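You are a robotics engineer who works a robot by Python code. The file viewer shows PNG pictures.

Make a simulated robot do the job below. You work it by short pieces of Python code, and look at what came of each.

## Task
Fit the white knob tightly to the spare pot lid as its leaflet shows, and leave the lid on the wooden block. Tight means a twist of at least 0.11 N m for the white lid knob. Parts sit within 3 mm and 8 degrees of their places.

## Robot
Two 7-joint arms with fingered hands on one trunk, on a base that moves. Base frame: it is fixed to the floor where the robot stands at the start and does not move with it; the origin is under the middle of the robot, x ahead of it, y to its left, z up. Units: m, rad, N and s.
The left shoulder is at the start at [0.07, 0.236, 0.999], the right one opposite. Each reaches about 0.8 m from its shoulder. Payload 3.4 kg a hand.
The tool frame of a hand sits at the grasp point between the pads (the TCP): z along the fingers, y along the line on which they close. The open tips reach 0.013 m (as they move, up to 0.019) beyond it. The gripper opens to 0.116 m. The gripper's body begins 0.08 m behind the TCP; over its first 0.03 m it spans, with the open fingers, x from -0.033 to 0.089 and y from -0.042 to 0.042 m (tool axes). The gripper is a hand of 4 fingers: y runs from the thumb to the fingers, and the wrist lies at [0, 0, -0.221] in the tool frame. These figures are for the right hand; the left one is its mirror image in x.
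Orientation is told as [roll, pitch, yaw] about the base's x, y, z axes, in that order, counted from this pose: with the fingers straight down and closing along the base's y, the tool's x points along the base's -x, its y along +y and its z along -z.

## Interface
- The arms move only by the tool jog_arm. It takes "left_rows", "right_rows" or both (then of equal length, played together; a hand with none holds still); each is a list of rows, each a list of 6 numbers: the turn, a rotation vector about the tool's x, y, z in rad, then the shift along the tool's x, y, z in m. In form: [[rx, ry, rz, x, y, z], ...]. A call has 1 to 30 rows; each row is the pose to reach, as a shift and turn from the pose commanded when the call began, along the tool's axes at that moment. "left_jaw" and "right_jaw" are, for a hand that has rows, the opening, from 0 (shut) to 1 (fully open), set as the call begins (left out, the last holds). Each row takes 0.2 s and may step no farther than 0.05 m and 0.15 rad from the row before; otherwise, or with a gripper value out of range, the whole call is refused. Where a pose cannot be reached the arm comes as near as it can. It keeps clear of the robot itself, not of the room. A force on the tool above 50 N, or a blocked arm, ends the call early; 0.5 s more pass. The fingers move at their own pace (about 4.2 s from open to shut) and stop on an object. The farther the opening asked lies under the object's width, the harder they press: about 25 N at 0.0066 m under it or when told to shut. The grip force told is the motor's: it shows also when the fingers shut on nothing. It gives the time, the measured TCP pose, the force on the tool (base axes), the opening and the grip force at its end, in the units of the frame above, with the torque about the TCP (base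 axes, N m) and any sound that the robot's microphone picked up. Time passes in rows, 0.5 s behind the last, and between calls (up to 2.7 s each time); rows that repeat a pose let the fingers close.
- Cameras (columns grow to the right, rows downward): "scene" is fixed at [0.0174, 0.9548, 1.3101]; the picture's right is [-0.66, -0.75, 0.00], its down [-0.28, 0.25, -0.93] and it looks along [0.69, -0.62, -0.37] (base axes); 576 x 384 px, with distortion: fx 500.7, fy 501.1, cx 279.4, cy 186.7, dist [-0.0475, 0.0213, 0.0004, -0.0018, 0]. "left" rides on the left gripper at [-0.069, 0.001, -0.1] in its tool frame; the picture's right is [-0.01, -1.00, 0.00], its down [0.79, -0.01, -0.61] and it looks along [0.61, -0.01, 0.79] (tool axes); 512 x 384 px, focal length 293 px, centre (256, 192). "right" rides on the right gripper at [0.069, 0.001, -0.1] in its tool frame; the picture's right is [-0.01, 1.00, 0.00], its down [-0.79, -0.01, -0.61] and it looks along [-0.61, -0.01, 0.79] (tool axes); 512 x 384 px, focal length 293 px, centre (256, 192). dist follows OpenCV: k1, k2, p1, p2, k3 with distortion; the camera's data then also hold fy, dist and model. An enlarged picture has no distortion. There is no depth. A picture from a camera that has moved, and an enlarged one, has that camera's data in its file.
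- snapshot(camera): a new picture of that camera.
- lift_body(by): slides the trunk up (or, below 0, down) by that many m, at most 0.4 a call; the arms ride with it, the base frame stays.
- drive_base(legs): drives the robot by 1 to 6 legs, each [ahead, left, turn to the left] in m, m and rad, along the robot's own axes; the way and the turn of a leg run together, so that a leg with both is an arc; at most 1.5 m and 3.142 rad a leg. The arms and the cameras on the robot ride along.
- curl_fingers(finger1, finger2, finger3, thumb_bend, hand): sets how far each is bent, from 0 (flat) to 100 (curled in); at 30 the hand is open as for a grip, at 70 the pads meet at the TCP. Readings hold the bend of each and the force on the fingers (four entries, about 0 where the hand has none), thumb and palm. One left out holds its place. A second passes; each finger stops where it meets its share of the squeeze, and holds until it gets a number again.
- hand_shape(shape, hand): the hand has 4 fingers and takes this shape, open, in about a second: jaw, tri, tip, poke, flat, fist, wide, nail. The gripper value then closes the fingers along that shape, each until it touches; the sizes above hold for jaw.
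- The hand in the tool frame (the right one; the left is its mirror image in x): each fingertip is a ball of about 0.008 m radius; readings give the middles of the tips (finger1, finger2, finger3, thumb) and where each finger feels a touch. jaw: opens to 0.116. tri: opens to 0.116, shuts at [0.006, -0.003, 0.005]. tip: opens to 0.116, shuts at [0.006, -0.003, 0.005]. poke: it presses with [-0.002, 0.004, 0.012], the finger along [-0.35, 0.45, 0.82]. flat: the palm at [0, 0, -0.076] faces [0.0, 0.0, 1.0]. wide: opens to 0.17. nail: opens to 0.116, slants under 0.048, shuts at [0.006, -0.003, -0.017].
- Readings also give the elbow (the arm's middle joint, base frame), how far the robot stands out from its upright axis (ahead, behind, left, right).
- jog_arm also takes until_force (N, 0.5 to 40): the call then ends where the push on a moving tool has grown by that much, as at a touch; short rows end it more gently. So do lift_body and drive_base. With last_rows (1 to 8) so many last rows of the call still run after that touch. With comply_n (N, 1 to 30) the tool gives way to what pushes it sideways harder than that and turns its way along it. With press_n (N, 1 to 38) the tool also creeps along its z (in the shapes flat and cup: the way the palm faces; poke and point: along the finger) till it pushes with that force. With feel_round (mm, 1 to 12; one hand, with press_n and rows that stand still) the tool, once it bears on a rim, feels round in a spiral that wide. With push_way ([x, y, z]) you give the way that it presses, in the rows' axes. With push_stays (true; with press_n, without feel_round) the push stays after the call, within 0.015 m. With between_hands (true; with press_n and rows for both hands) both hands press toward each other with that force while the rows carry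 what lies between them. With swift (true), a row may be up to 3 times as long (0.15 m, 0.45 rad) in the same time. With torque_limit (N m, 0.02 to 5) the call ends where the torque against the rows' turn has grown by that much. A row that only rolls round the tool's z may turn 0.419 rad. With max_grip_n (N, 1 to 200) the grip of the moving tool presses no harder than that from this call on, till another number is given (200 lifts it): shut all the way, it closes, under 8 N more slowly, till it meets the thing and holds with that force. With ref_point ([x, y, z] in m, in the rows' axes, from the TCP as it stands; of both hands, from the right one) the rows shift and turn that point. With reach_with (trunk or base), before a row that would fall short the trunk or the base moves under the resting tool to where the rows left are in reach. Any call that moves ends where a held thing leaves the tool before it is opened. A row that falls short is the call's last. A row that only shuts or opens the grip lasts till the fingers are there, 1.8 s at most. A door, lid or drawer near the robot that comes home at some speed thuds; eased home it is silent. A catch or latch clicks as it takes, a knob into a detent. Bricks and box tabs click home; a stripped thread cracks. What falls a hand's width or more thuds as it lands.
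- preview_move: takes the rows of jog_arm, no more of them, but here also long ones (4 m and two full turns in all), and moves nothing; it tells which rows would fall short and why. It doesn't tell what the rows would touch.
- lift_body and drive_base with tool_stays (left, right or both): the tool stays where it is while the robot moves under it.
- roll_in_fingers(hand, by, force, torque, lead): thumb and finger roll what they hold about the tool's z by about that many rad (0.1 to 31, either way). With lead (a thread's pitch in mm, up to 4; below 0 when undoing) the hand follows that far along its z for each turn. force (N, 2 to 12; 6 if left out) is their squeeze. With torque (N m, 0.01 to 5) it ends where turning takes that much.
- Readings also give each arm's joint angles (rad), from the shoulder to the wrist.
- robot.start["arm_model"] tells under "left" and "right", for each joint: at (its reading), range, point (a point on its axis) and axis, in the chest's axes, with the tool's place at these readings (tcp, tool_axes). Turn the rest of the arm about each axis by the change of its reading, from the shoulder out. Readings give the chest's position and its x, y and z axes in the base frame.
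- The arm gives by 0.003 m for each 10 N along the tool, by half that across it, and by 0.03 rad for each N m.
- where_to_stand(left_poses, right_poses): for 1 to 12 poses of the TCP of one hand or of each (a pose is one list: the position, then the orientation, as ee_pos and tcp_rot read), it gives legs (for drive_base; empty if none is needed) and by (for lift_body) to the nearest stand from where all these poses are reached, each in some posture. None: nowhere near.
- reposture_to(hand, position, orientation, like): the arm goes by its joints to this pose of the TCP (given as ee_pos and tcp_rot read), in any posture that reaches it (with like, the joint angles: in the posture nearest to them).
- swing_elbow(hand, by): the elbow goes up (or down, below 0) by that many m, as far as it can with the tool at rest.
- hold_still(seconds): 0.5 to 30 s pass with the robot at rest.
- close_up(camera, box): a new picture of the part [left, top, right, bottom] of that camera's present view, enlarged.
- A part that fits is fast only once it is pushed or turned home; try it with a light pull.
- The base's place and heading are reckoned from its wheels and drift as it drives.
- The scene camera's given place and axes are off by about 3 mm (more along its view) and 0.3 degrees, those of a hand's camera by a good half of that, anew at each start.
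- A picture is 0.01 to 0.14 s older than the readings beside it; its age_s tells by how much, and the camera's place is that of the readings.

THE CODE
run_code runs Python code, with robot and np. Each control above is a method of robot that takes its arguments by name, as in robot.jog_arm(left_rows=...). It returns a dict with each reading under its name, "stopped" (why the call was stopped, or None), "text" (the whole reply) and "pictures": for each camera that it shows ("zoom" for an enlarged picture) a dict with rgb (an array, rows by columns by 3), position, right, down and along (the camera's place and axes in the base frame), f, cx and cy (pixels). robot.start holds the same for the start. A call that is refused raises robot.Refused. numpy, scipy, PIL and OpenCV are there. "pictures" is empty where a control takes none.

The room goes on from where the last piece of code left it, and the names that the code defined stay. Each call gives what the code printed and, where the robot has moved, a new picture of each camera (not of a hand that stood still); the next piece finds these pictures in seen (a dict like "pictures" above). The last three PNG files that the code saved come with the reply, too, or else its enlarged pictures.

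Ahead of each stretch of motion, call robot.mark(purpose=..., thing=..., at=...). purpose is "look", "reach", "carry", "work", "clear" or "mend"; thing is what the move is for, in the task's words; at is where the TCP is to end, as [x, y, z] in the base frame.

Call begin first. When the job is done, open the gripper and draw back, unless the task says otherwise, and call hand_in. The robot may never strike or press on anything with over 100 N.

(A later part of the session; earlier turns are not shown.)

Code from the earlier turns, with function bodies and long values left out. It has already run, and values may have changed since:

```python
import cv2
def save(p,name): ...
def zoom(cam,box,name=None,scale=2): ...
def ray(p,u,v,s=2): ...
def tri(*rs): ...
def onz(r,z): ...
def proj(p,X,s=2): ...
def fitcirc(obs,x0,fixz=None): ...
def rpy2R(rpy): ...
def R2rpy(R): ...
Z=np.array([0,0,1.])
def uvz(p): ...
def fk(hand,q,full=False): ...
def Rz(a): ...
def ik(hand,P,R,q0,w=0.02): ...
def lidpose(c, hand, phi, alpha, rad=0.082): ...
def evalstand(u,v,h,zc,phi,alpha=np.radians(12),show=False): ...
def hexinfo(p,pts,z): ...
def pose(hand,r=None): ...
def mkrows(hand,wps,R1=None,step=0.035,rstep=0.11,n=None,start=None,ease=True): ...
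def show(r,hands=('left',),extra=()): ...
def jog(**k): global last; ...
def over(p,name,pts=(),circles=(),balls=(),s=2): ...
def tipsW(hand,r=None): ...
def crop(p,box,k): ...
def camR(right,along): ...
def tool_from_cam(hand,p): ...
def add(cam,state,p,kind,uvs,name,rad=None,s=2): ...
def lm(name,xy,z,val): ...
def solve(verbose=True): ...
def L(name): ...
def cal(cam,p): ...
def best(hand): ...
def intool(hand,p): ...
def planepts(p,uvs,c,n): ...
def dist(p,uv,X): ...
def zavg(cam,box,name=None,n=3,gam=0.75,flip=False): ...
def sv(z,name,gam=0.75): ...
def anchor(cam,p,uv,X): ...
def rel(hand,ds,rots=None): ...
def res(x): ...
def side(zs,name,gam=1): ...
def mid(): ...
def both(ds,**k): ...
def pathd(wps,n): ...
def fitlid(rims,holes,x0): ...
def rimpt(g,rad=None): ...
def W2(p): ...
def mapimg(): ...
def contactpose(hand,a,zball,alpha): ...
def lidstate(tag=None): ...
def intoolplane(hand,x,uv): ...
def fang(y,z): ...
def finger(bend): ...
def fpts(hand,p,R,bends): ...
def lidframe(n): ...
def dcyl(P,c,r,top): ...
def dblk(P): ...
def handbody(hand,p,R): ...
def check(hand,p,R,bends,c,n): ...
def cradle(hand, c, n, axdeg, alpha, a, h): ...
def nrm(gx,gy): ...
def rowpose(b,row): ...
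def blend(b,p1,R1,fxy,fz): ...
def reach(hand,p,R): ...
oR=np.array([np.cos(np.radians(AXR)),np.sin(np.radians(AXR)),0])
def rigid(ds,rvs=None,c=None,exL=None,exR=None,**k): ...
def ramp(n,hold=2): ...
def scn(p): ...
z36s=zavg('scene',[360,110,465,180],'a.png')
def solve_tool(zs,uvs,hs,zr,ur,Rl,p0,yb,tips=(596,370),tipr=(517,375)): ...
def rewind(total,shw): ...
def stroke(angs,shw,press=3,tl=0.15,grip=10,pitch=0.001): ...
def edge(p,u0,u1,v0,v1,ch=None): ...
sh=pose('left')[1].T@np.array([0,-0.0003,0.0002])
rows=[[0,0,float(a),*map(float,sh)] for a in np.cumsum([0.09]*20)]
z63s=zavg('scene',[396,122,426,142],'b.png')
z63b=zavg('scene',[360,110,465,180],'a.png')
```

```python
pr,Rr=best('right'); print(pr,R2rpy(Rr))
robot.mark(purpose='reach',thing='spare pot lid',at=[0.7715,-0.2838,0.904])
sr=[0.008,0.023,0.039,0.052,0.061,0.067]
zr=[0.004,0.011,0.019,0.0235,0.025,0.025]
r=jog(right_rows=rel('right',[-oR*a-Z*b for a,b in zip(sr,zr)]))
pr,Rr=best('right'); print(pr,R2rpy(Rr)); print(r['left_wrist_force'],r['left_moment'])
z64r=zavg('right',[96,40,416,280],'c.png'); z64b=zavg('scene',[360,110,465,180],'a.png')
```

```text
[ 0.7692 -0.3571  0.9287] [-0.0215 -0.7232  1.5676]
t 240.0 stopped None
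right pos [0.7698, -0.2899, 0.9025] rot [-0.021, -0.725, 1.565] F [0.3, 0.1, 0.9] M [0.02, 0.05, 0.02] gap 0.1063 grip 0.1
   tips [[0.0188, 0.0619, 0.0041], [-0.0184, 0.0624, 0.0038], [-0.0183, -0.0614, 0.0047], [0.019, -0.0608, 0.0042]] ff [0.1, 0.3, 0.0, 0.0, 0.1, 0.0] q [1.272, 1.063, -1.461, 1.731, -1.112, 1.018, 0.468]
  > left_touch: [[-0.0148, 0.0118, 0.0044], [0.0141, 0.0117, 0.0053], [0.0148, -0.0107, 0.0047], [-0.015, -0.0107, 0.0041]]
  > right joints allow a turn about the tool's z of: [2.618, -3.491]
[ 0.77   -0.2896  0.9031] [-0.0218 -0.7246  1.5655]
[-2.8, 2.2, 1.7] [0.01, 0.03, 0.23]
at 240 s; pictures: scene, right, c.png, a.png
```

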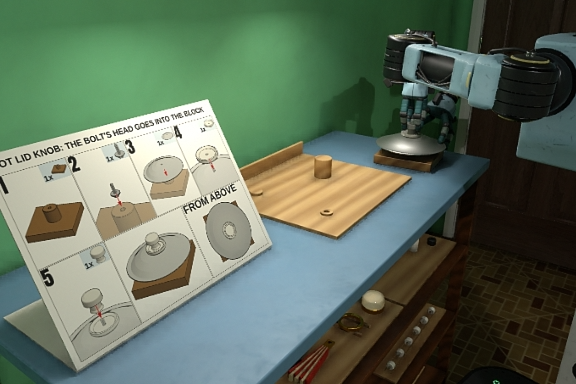

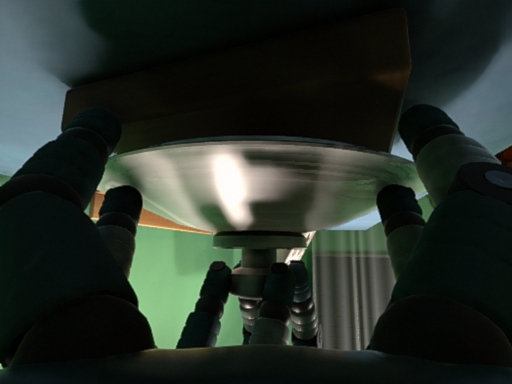

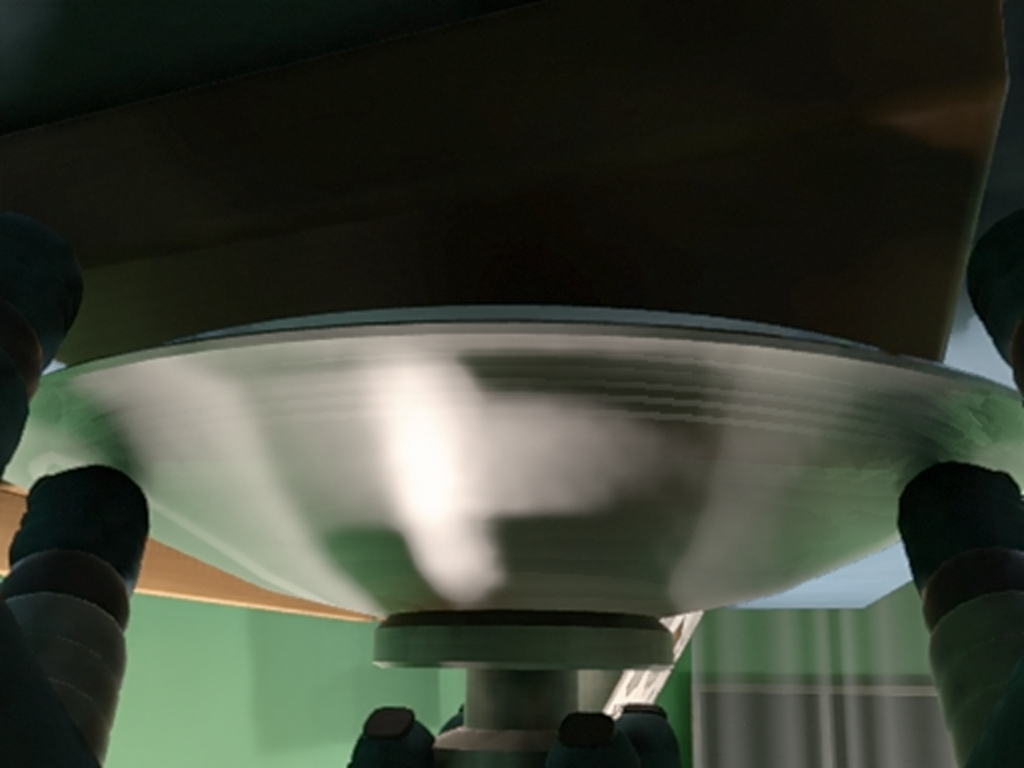

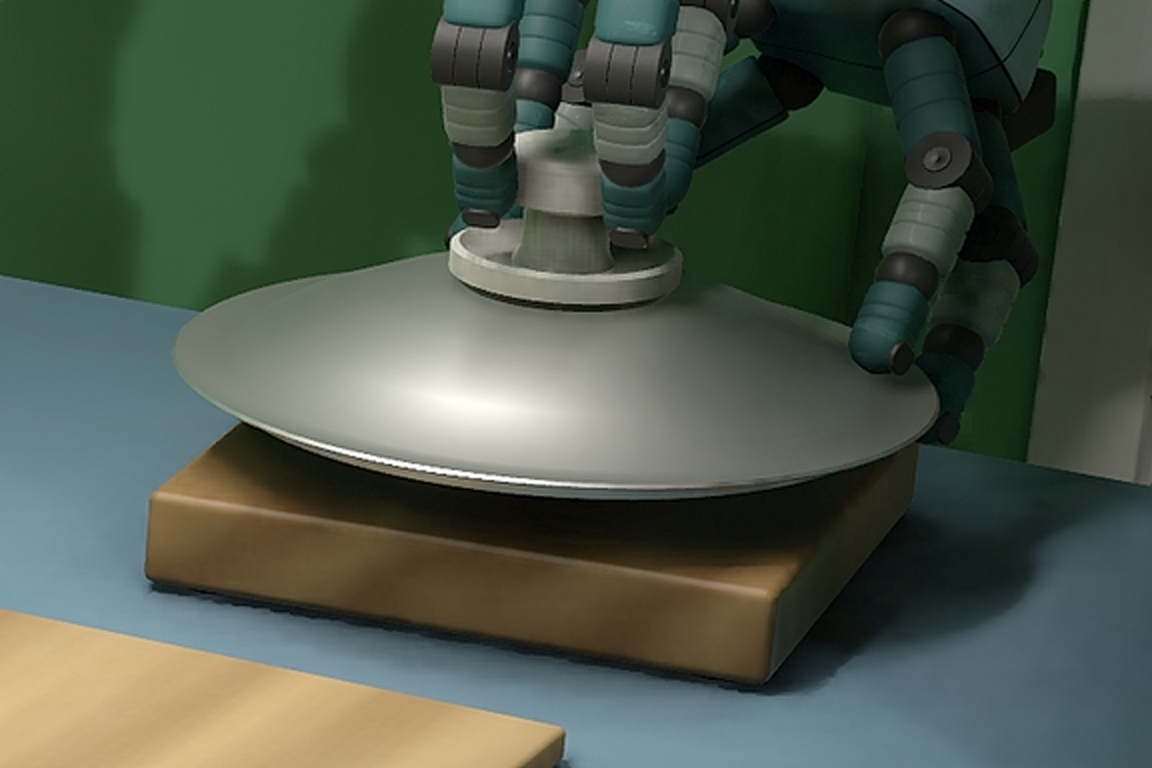

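```python
print(r['left_tcp_rot'],r['left_joint angles'],r['left_finger forces'],[l for l in r['text'].split('\n') if not l.startswith(('left_','right_'))])
for i in range(2):
    r=robot.hold_still(seconds=0.5); last=r
    print(r['time'],r['left_tcp_rot'],r['left_wrist_force'],r['left_moment'],{k:v for k,v in r.items() if 'mean' in k}, r['right_moment'],r['right_finger forces'])
```

```text
[0.008, 0.003, 0.376] [1.639, -0.075, -1.602, 1.103, -1.492, 1.574, -0.023] [11.5, 12.1, 8.6, 0.1, 13.0, 0.0] ['time: 240.0', "right joints allow a turn about the tool's z of: [2.618, -3.491]", 'trunk travel left (down, up): [-0.664, 0.276]', 'robot x, y, heading: [0.2862, -0.1399, -0.0]', 'stands out: [0.578, 0.263, 0.291, 0.529]', 'chest position: [0.2877, -0.1415, 1.1558]', 'chest axes: [[1.0, 0.0054, -0.0024], [-0.0054, 1.0, 0.0011], [0.0024, -0.001, 1.0]]']
240.6 [0.007, 0.003, 0.383] [-2.5, 1.2, 1.3] [-0.03, 0.02, 0.22] {'left_mean force': [-2.82, 1.59, 1.58], 'right_mean force': [0.17, 0.04, 0.35]} [-0.02, -0.02, 0.03] [0.0, 0.2, 0.1, 0.0, 0.0, 0.0]
241.1 [0.007, 0.002, 0.383] [-3.0, 1.3, 1.0] [0.0, 0.02, 0.26] {'left_mean force': [-2.72, 1.65, 1.59], 'right_mean force': [0.29, -0.3, -0.23]} [0.02, 0.01, 0.01] [0.0, 0.2, 0.0, 0.0, 0.0, 0.0]
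at 241 s; pictures: scene
```

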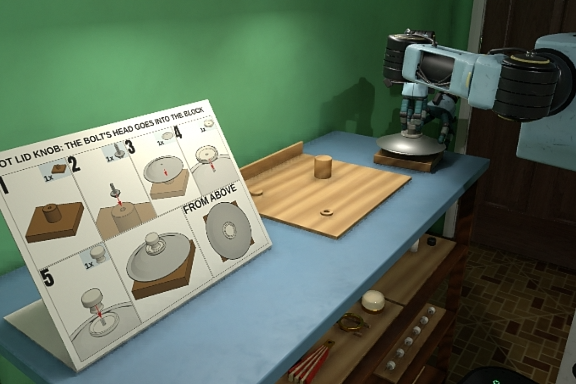

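```python
z64s=zavg('scene',[396,122,426,142],'b.png',n=4); z64c=zavg('scene',[360,110,465,180],n=4)
def shiftof(a,b,box):
    u0,v0,u1,v1=[x//2 for x in box]
    A=(np.asarray(a['rgb'],float).mean(2)**0.7).astype('float32'); B=(np.asarray(b['rgb'],float).mean(2)**0.7).astype('float32')
    W=np.array([[1,0,u0],[0,1,v0]],'float32')
    try: cc,W=cv2.findTransformECC(A[v0:v1,u0:u1].copy(),B,W,cv2.MOTION_TRANSLATION,(3,200,1e-6),None,3)
    except Exception as e: return None
    return np.round(2*(W[:,2]-[u0,v0]),2),round(cc,3)
for nm,bx in dict(nailL=(300,275,420,345),nailR=(710,335,830,400),fingL=(250,60,470,180),fingR=(670,100,880,230),farR=(880,20,980,200),farL=(470,0,590,58),stem=(440,360,760,450),discL=(260,350,340,480),discR=(880,400,940,520),lid=(0,400,250,480)).items(): print(nm,shiftof(z63s,z64s,bx))
for nm,bx in dict(lidL=(160,310,240,410),lidbot=(450,470,750,510),blkL=(135,480,200,595),blkC=(730,570,810,700),knL=(420,10,520,95),knR=(575,25,675,115)).items(): print(nm,shiftof(z63b,z64c,bx),shiftof(z36s,z64c,bx))
z64l=zavg('left',[196,70,324,166],'a.png',gam=0.7)
```

```text
nailL (array([2.35, 2.65]), 0.85)
nailR (array([ 5.78, -1.25]), 0.963)
fingL (array([4.53, 2.01]), 0.993)
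fingR (array([7.47, 0.18]), 0.994)
farR (array([4.43, 1.05]), 0.978)
farL None
stem (array([0.92, 0.52]), 0.995)
discL (array([ 0.32, -0.23]), 0.991)
discR (array([-1. ,  0.5]), 0.697)
lid (array([-7.68, -0.14]), 0.989)
lidL (array([-0.31,  0.6 ]), 0.995) (array([-1.01,  0.01]), 0.388)
lidbot (array([-0.87,  1.66]), 0.997) (array([2.71, 0.15]), 0.994)
blkL (array([-0.09, -0.34]), 0.999) (array([-0.14,  0.52]), 0.934)
blkC (array([-0.02,  0.01]), 1.0) (array([-0.22,  0.45]), 0.984)
knL (array([2.76, 0.54]), 0.971) (array([29.75, -8.96]), 0.309)
knR (array([3.58, 0.13]), 0.919) None
at 241 s; pictures: b.png, a.png
```

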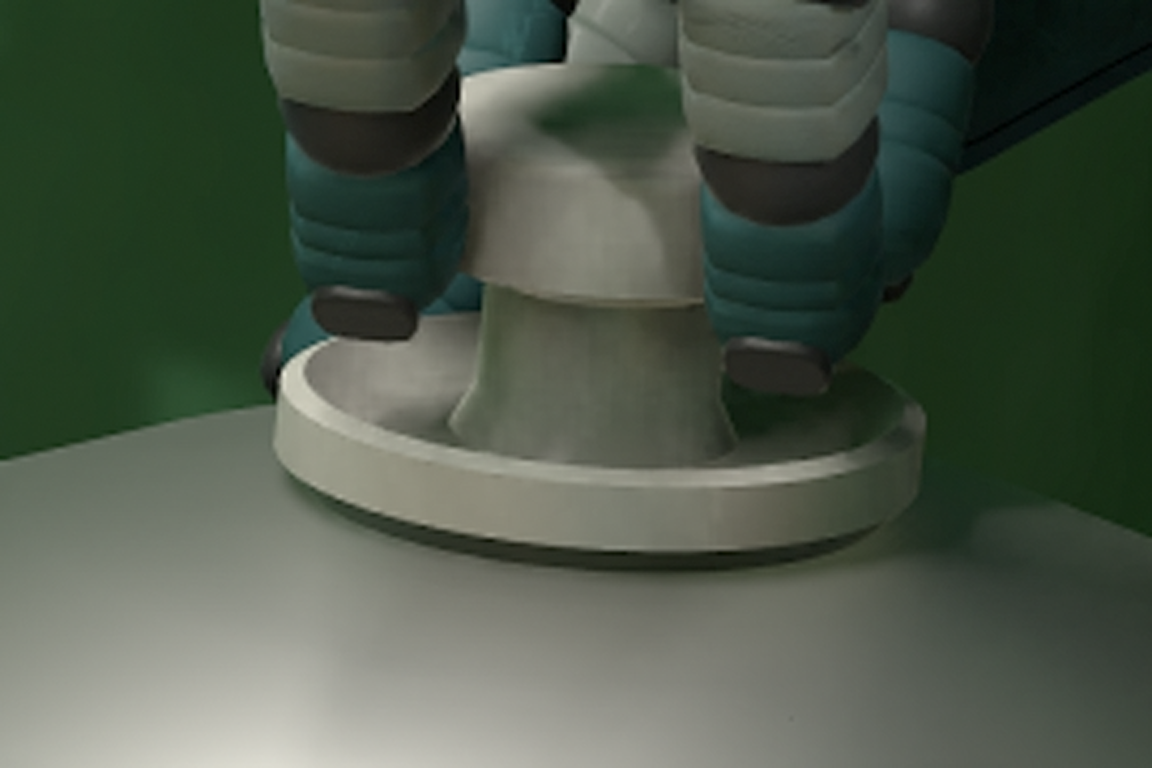

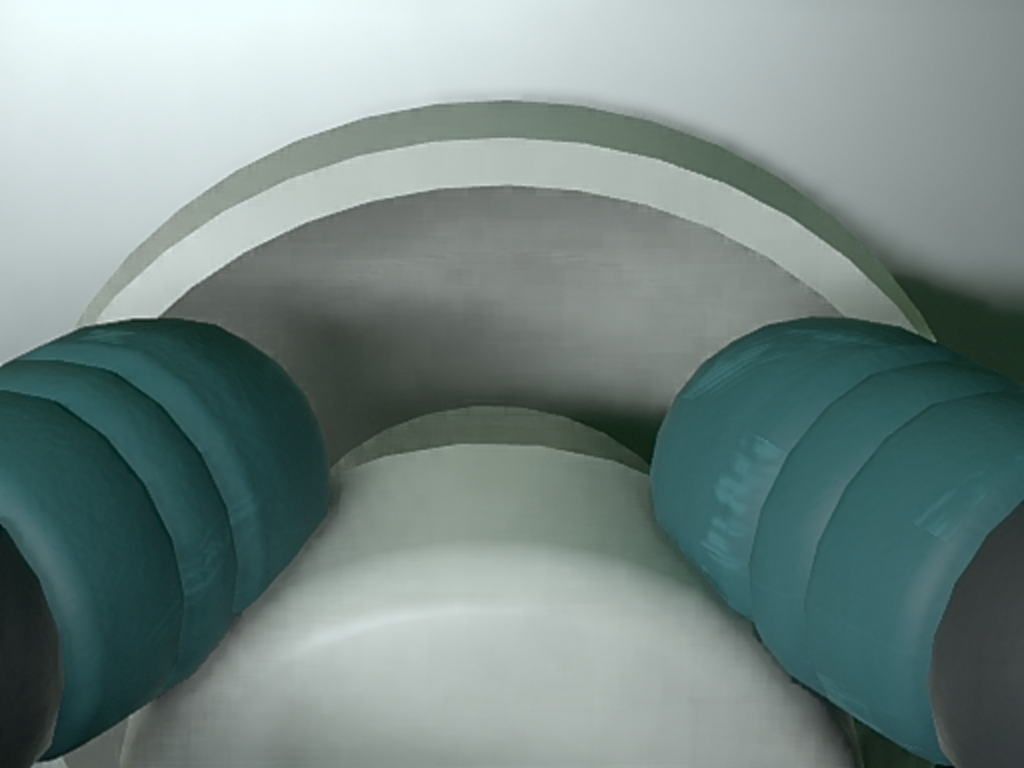

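```python
robot.mark(purpose='work',thing='white lid knob',at=[0.771,-0.2215,0.953])
sh=pose('left')[1].T@np.array([-0.0003,0.0002,0.0])
r=jog(left_rows=[[0,0,a,*map(float,sh)] for a in(-0.012,-0.024,-0.024,-0.024)])
print(r['right_finger forces'],r['right_wrist_force'])
z65l=zavg('left',[196,70,324,166],'a.png',gam=0.7); z65s=zavg('scene',[396,122,426,142],'b.png',n=4)
for nm,bx in dict(nailR=(710,335,830,400),fingL=(250,60,470,180),fingR=(670,100,880,230),stem=(440,360,760,450),discL=(260,350,340,480)).items(): print(nm,shiftof(z64s,z65s,bx))
```

```text
t 241.9 stopped None
left pos [0.7696, -0.2204, 0.9528] rot [0.003, 0.005, 0.404] F [-0.8, 0.0, 0.5] M [0.03, 0.01, 0.24] gap 0.0185 grip 12.1
   tips [[-0.0187, 0.0168, 0.004], [0.019, 0.0137, 0.0034], [0.0194, -0.0133, 0.0047], [-0.0195, -0.0154, 0.0025]] ff [10.7, 13.7, 7.7, 0.0, 14.3, 0.1] q [1.641, -0.066, -1.602, 1.117, -1.492, 1.571, 0.012]
  > left_mean force: [-1.43, 0.32, -0.16]
  > left_touch: [[-0.0152, 0.0116, 0.0035], [0.0142, 0.0108, 0.0053], [0.0149, -0.0111, 0.0035], [-0.0163, -0.0106, 0.0045]]
  > right_mean force: [0.19, -0.28, 0.13]
  > left joints allow a turn about the tool's z of: [2.967, -2.967]
[0.0, 0.3, 0.0, 0.1, 0.0, 0.1] [1.0, -0.7, -0.2]
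nailR (array([ 4.1 , -1.44]), 0.953)
fingL (array([5.27, 2.48]), 0.988)
fingR (array([8.68, 0.72]), 0.984)
stem (array([ 0.01, -0.25]), 0.997)
discL (array([-0.43, -0.13]), 0.998)
at 242 s; pictures: scene, a.png, b.png
```

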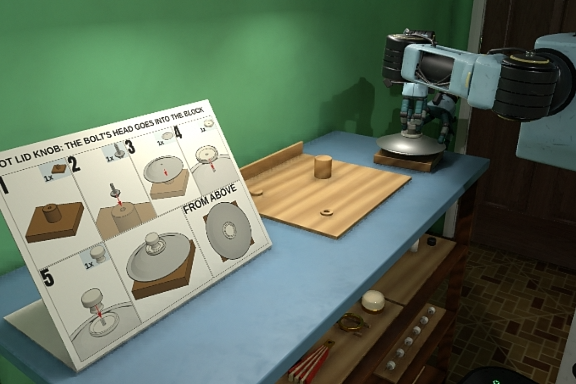

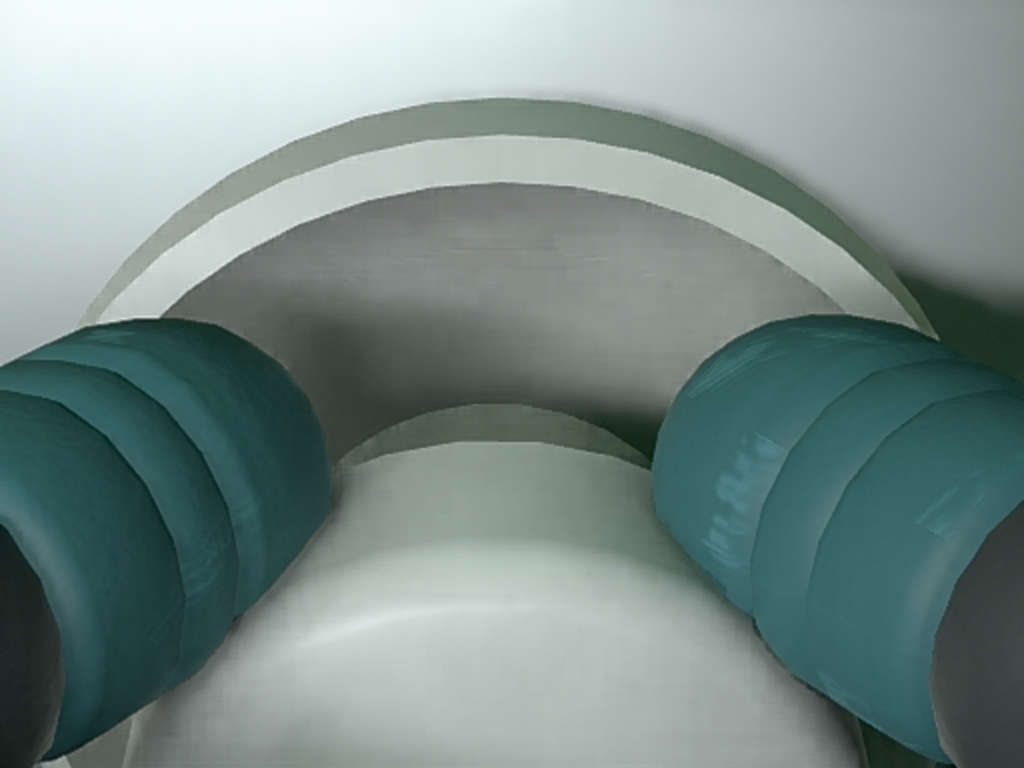

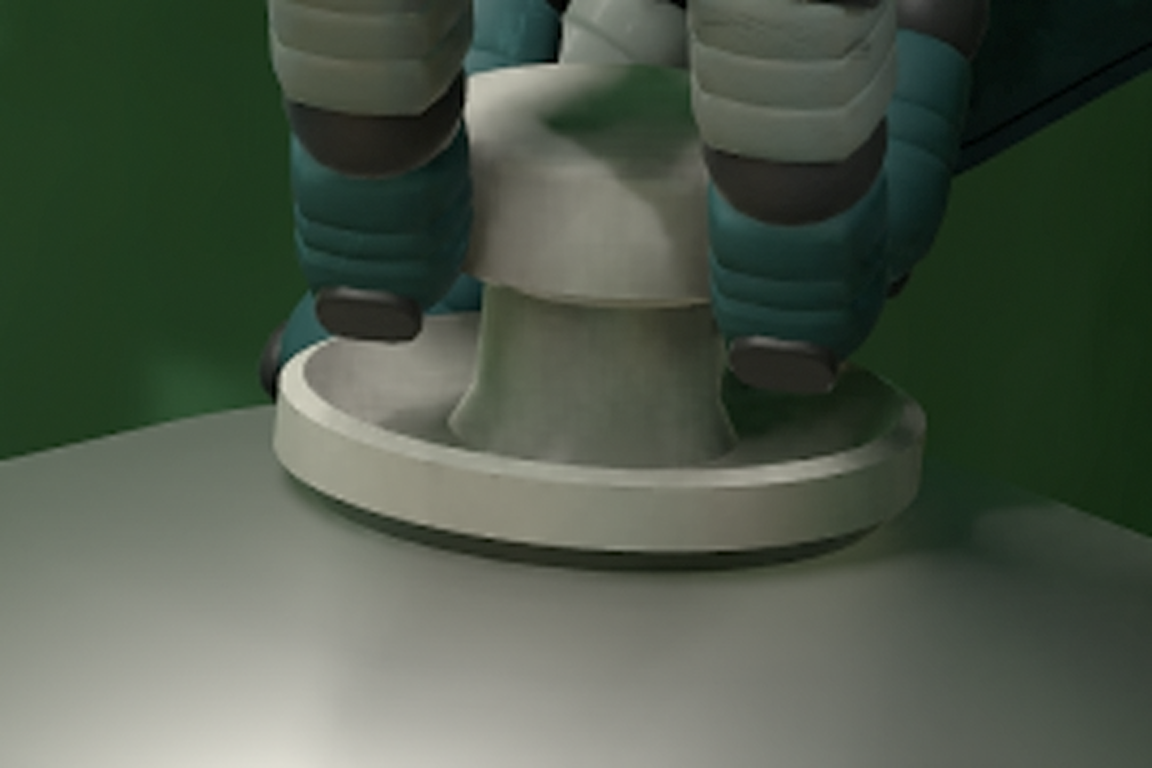

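```python
r=jog(left_rows=[[0,0,-float(a),0,0,0] for a in np.cumsum([0.015]*24)],torque_limit=0.19)
print(r['right_finger forces'],r['right_wrist_force'])
z66l=zavg('left',[196,70,324,166],'a.png',gam=0.7); z66s=zavg('scene',[396,122,426,142],'b.png',n=4); z66b=zavg('scene',[360,110,465,180],'c.png')
```

```text
t 247.0 stopped None
left pos [0.7701, -0.2204, 0.9529] rot [0.009, -0.001, 0.757] F [-0.5, -0.1, 0.6] M [-0.03, 0.01, -0.01] gap 0.0182 grip 12.1
   tips [[-0.0188, 0.0148, 0.0032], [0.019, 0.0138, 0.0047], [0.0194, -0.0133, 0.0047], [-0.0195, -0.0154, 0.0025]] ff [13.0, 11.0, 11.1, 0.1, 13.4, 0.0] q [1.646, -0.072, -1.609, 1.11, -1.484, 1.571, 0.36]
  > left_touch: [[-0.0144, 0.0123, 0.0042], [0.0142, 0.0106, 0.0052], [0.0145, -0.0115, 0.0047], [-0.0155, -0.0115, 0.0041]]
  > left joints allow a turn about the tool's z of: [3.316, -2.618]
[0.0, 0.0, 0.0, 0.0, 0.1, 0.0] [0.4, 0.2, -0.1]
at 247 s; pictures: scene, left, a.png, b.png, c.png
```

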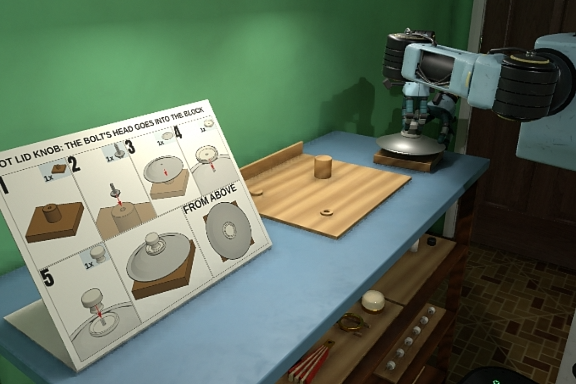

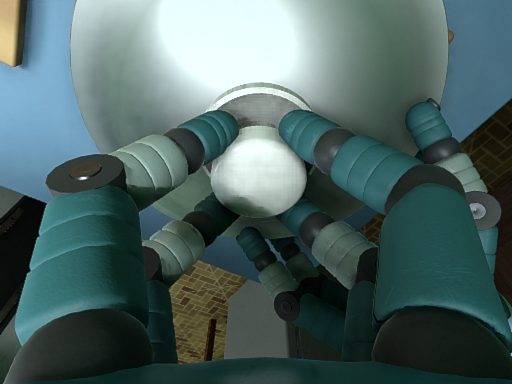

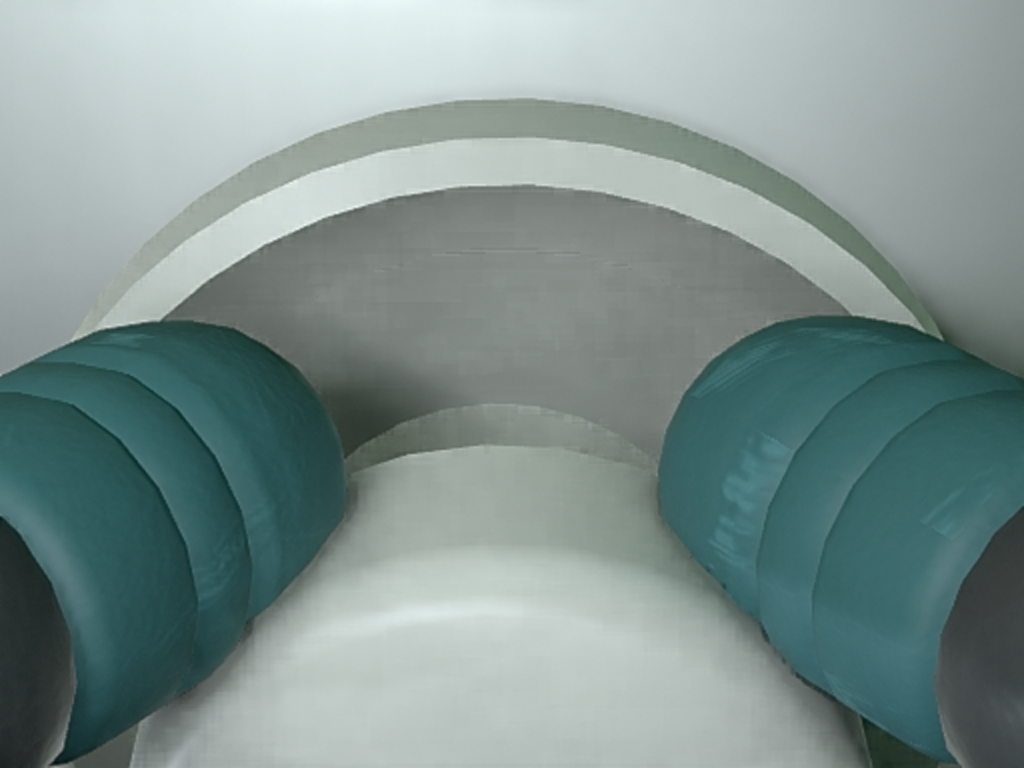

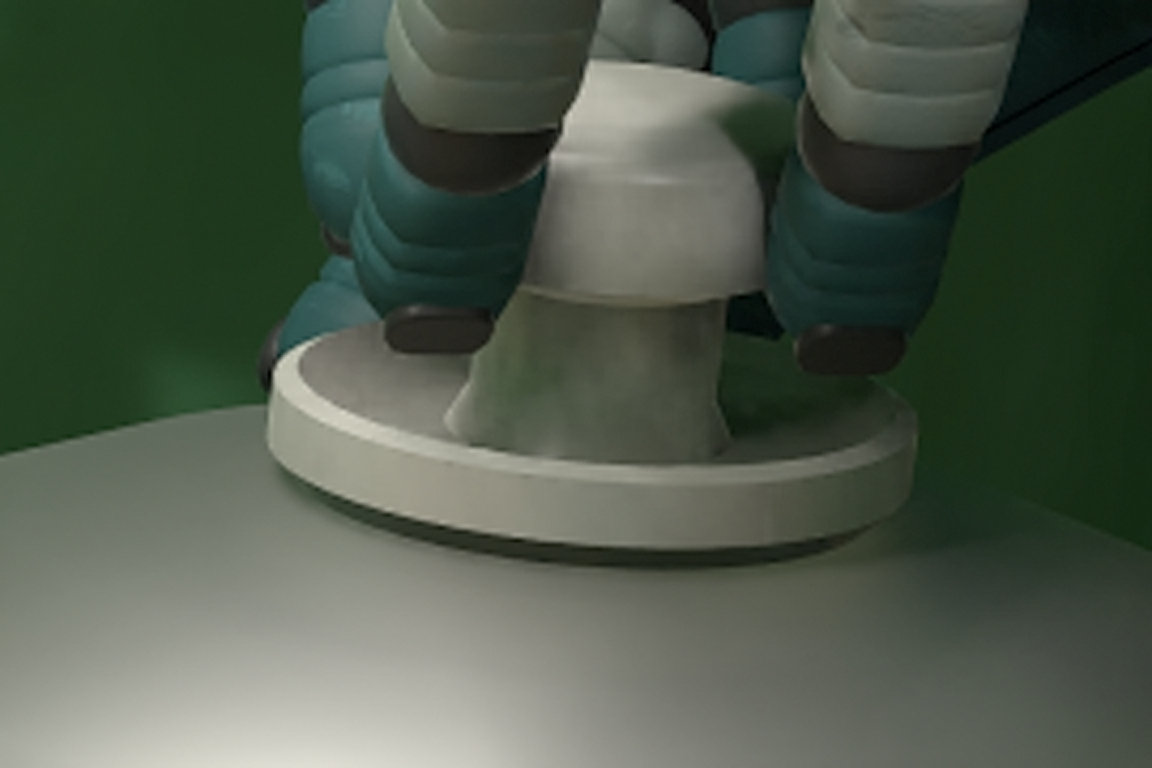

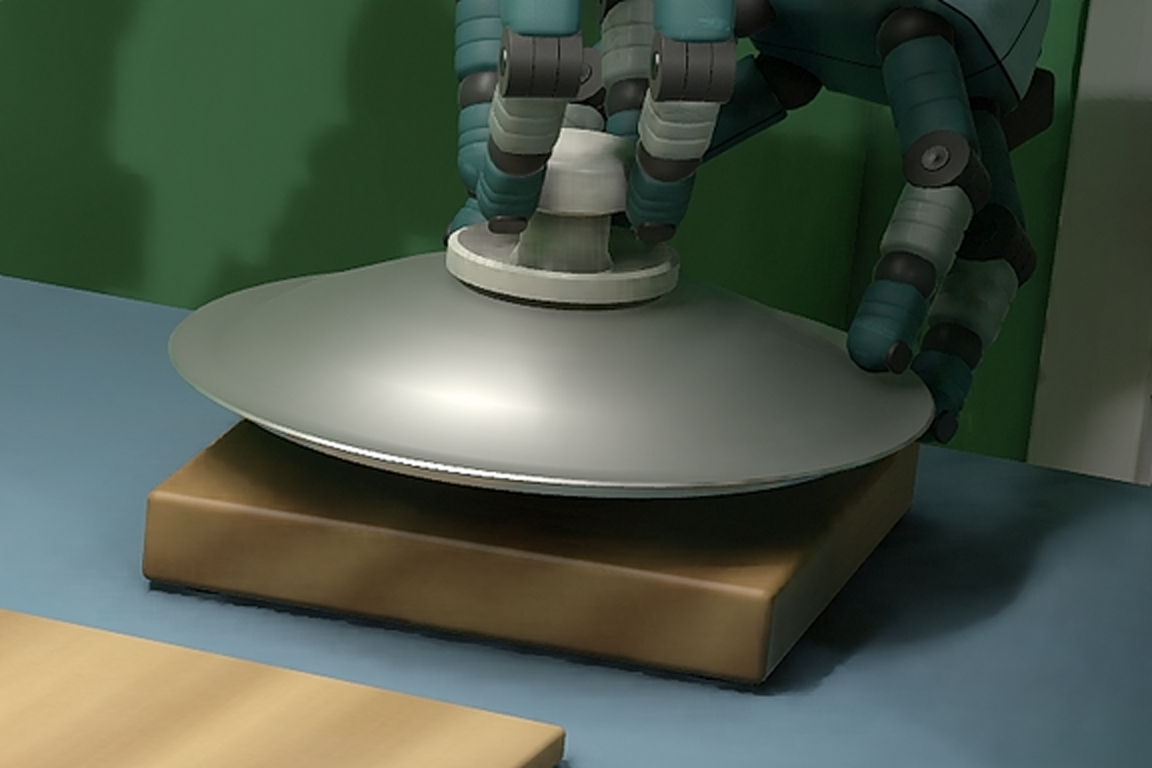

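```python
r=jog(left_rows=[[0,0,float(a),0,0,0.0005] for a in np.cumsum([0.015]*30)],torque_limit=0.17)
print(r['right_finger forces'],r['right_wrist_force'])
z67l=zavg('left',[196,70,324,166],'a.png',gam=0.7); z67s=zavg('scene',[396,122,426,142],'b.png',n=4); z67b=zavg('scene',[360,110,465,180],'c.png')
```

```text
t 253.3 stopped None
left pos [0.7699, -0.2203, 0.9527] rot [0.009, 0.007, 0.322] F [-1.0, 1.5, 2.6] M [-0.03, 0.03, 0.25] gap 0.0182 grip 11.7
   tips [[-0.0192, 0.016, 0.0029], [0.0192, 0.0139, 0.0038], [0.0194, -0.0133, 0.0047], [-0.0195, -0.0154, 0.0025]] ff [11.7, 14.4, 9.1, 0.1, 14.3, 0.0] q [1.637, -0.073, -1.6, 1.101, -1.489, 1.576, -0.08]
  > left_touch: [[-0.0146, 0.012, 0.0042], [0.014, 0.0122, 0.0052], [0.0151, -0.0117, 0.0051], [-0.0159, -0.0112, 0.0031]]
  > left joints allow a turn about the tool's z of: [2.793, -3.142]
[0.0, 0.1, 0.0, 0.0, 0.0, 0.0] [0.1, 0.8, -1.7]
at 253 s; pictures: scene, left, a.png, b.png, c.png
```

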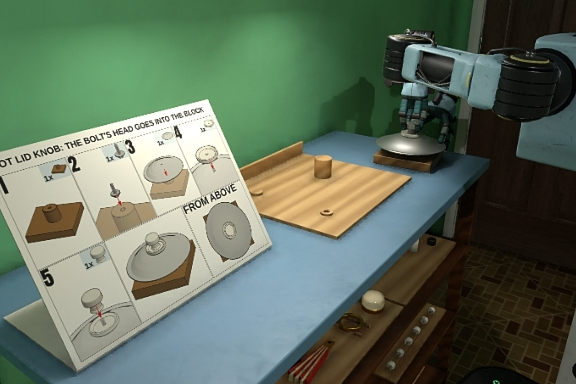

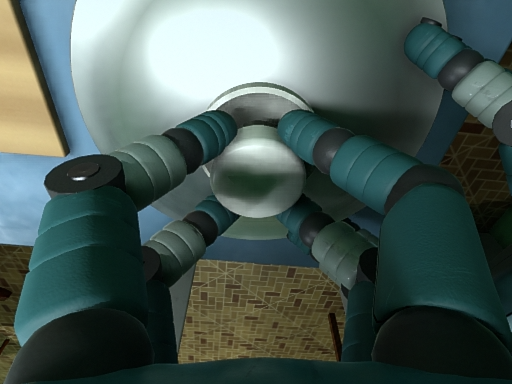

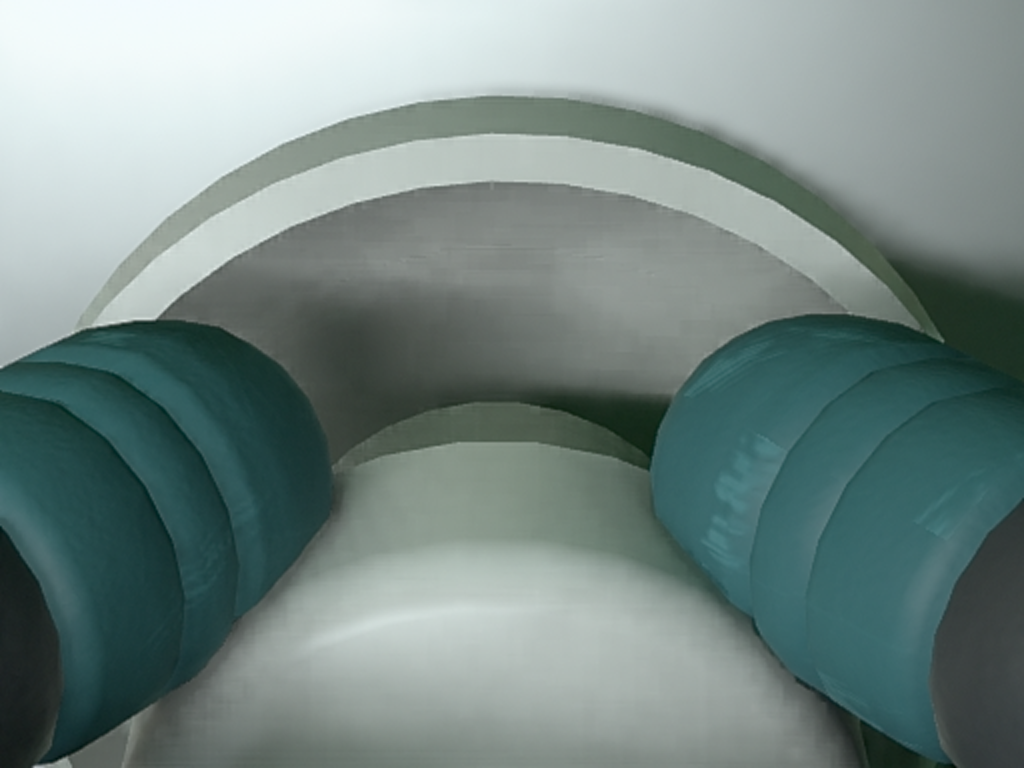

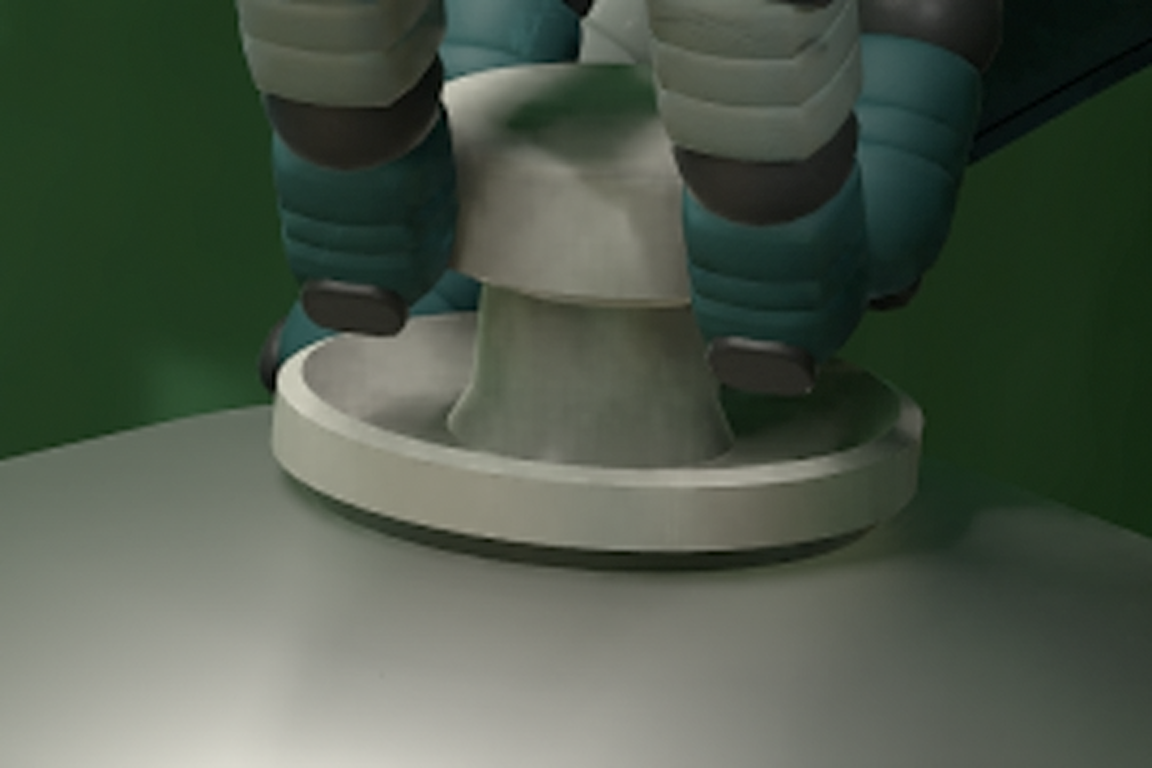

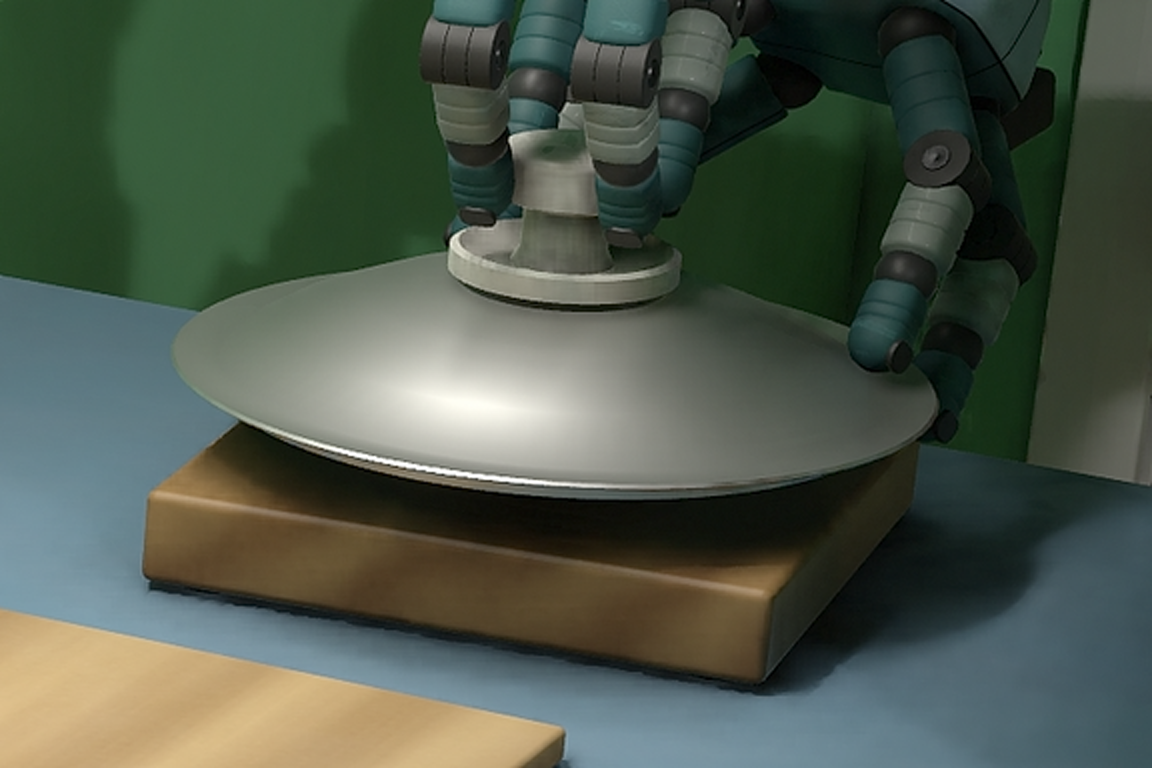

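```python
r=jog(left_rows=[[0,0,-0.42*float(t),0,0,-0.0003] for t in ramp(8,0)])
print(r['right_finger forces'],r['right_wrist_force'],[l for l in r['text'].split('\n') if not l.startswith(('left_','right_'))])
z68l=zavg('left',[196,70,324,166],'a.png',gam=0.7); z68s=zavg('scene',[396,122,426,142],'b.png',n=4)
```

```text
t 255.3 stopped None
left pos [0.7701, -0.2202, 0.9528] rot [0.002, 0.003, 0.724] F [1.4, 0.0, 2.4] M [-0.02, 0.01, -0.14] gap 0.0181 grip 12.1
   tips [[-0.019, 0.0142, 0.0028], [0.0189, 0.0144, 0.0051], [0.0194, -0.0133, 0.0047], [-0.0183, -0.0157, 0.0042]] ff [15.1, 9.4, 14.6, 0.0, 12.3, 0.0] q [1.644, -0.065, -1.606, 1.121, -1.487, 1.566, 0.33]
  > left_touch: [[-0.0146, 0.0115, 0.0034], [0.0134, 0.011, 0.0048], [0.0152, -0.0111, 0.0038], [-0.0148, -0.0131, 0.0047]]
  > left joints allow a turn about the tool's z of: [3.316, -2.618]
[0.0, 0.1, 0.1, 0.1, 0.0, 0.0] [0.0, 0.7, 0.3] ['time: 255.3', "left joints allow a turn about the tool's z of: [3.316, -2.618]", 'trunk travel left (down, up): [-0.664, 0.276]', 'robot x, y, heading: [0.2862, -0.1399, -0.0]', 'stands out: [0.563, 0.263, 0.29, 0.53]', 'chest position: [0.288, -0.143, 1.1576]', 'chest axes: [[1.0, 0.0054, -0.0031], [-0.0054, 1.0, 0.0015], [0.0031, -0.0015, 1.0]]']
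at 255 s; pictures: scene, left, a.png, b.png
```

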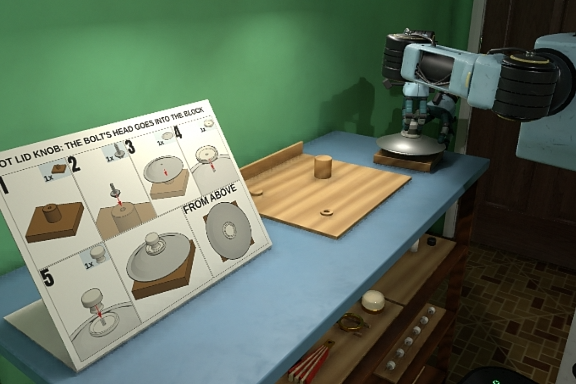

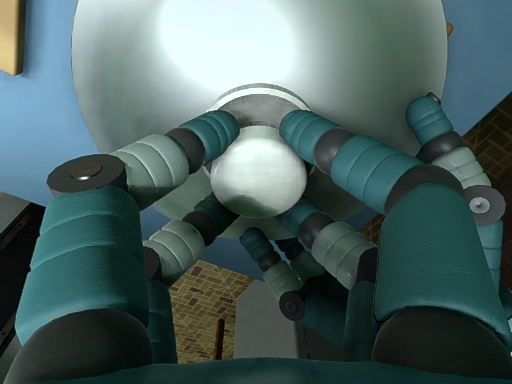

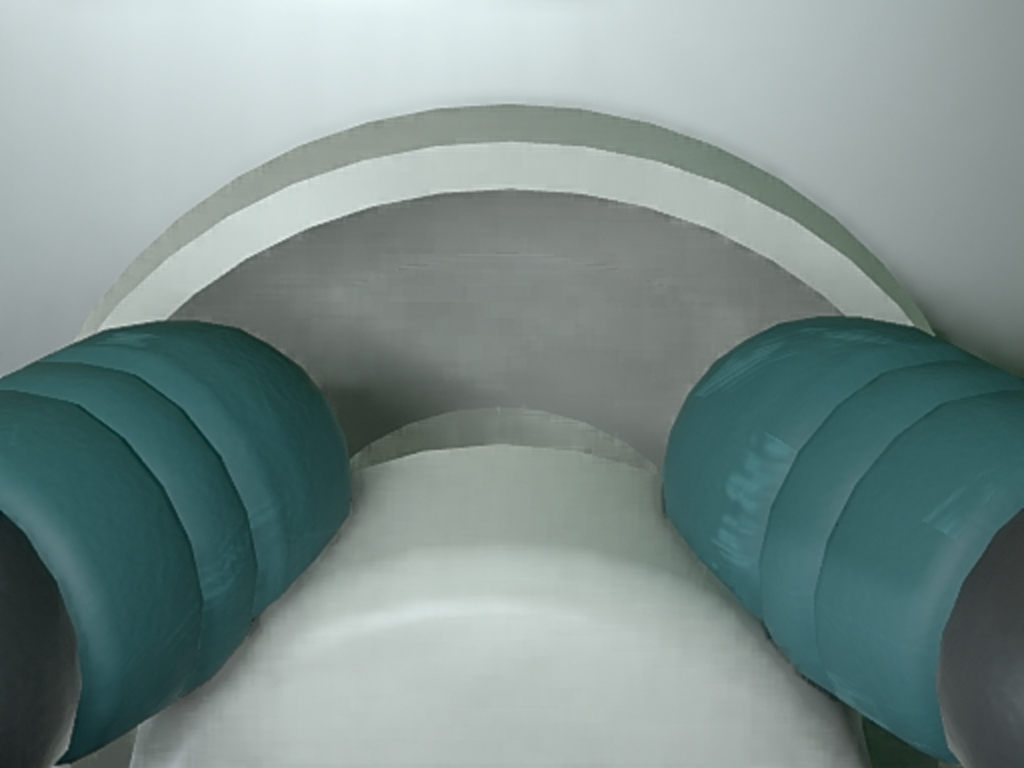

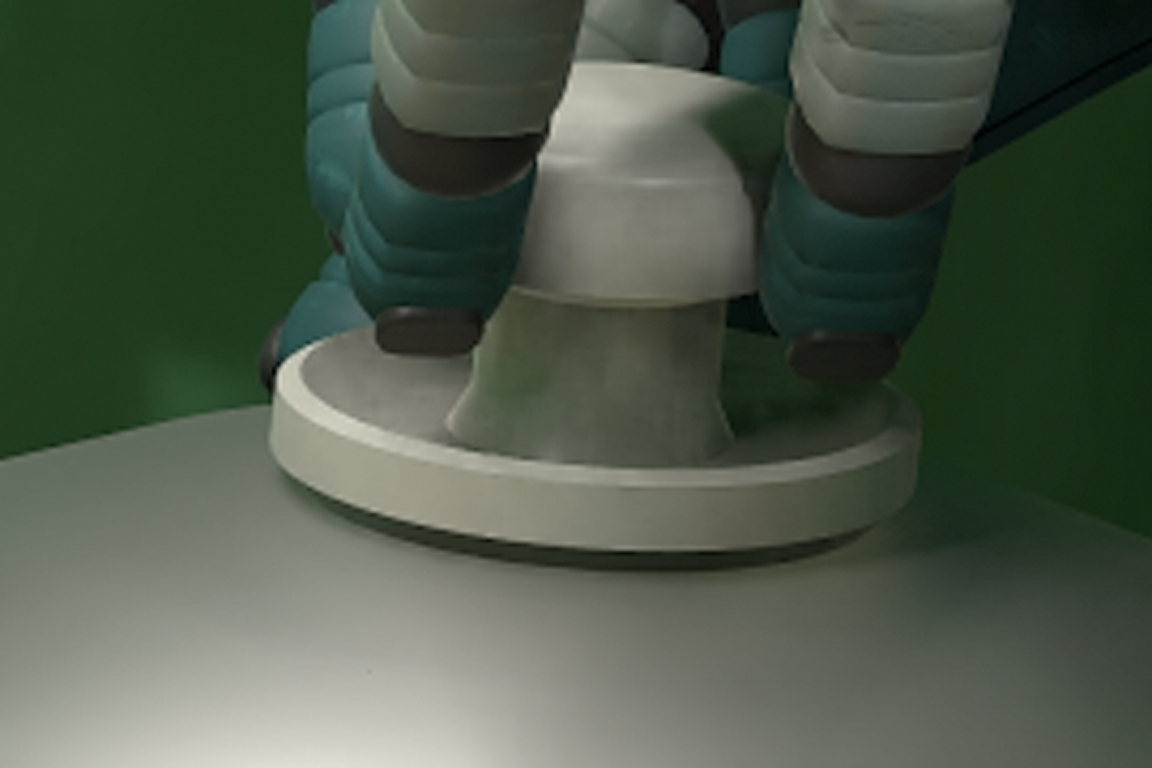

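```python
r=jog(left_rows=[[0,0,0.40*float(t),0,0,0.0003] for t in ramp(14,0)],torque_limit=0.45)
print(r['right_finger forces'],r['right_wrist_force'],[l for l in r['text'].split('\n') if not l.startswith(('left_','right_'))])
z69l=zavg('left',[196,70,324,166],'a.png',gam=0.7); z69s=zavg('scene',[396,122,426,142],'b.png',n=4); z69b=zavg('scene',[360,110,465,180],'c.png')
```

```text
t 259.5 stopped None
left pos [0.7697, -0.2201, 0.9528] rot [0.006, 0.006, 0.345] F [-1.4, 2.0, 0.7] M [0.01, -0.02, 0.31] gap 0.0181 grip 11.6
   tips [[-0.0193, 0.0158, 0.0041], [0.0189, 0.0126, 0.0032], [0.0194, -0.0133, 0.0047], [-0.02, -0.0146, 0.0025]] ff [11.4, 15.7, 7.7, 0.1, 16.5, 0.0] q [1.639, -0.073, -1.602, 1.105, -1.492, 1.576, -0.054]
  > left_touch: [[-0.0156, 0.012, 0.0043], [0.0139, 0.0114, 0.005], [0.0143, -0.0108, 0.0045], [-0.0157, -0.0106, 0.0045]]
  > left joints allow a turn about the tool's z of: [2.793, -3.142]
[0.0, 0.1, 0.0, 0.1, 0.0, 0.0] [-0.5, -0.2, 0.6] ['time: 259.5', "left joints allow a turn about the tool's z of: [2.793, -3.142]", 'trunk travel left (down, up): [-0.664, 0.276]', 'robot x, y, heading: [0.2862, -0.1399, -0.0]', 'stands out: [0.578, 0.263, 0.291, 0.529]', 'chest position: [0.2881, -0.1421, 1.156]', 'chest axes: [[1.0, 0.0055, -0.0024], [-0.0055, 1.0, 0.001], [0.0024, -0.001, 1.0]]']
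at 260 s; pictures: scene, left, a.png, b.png, c.png
```

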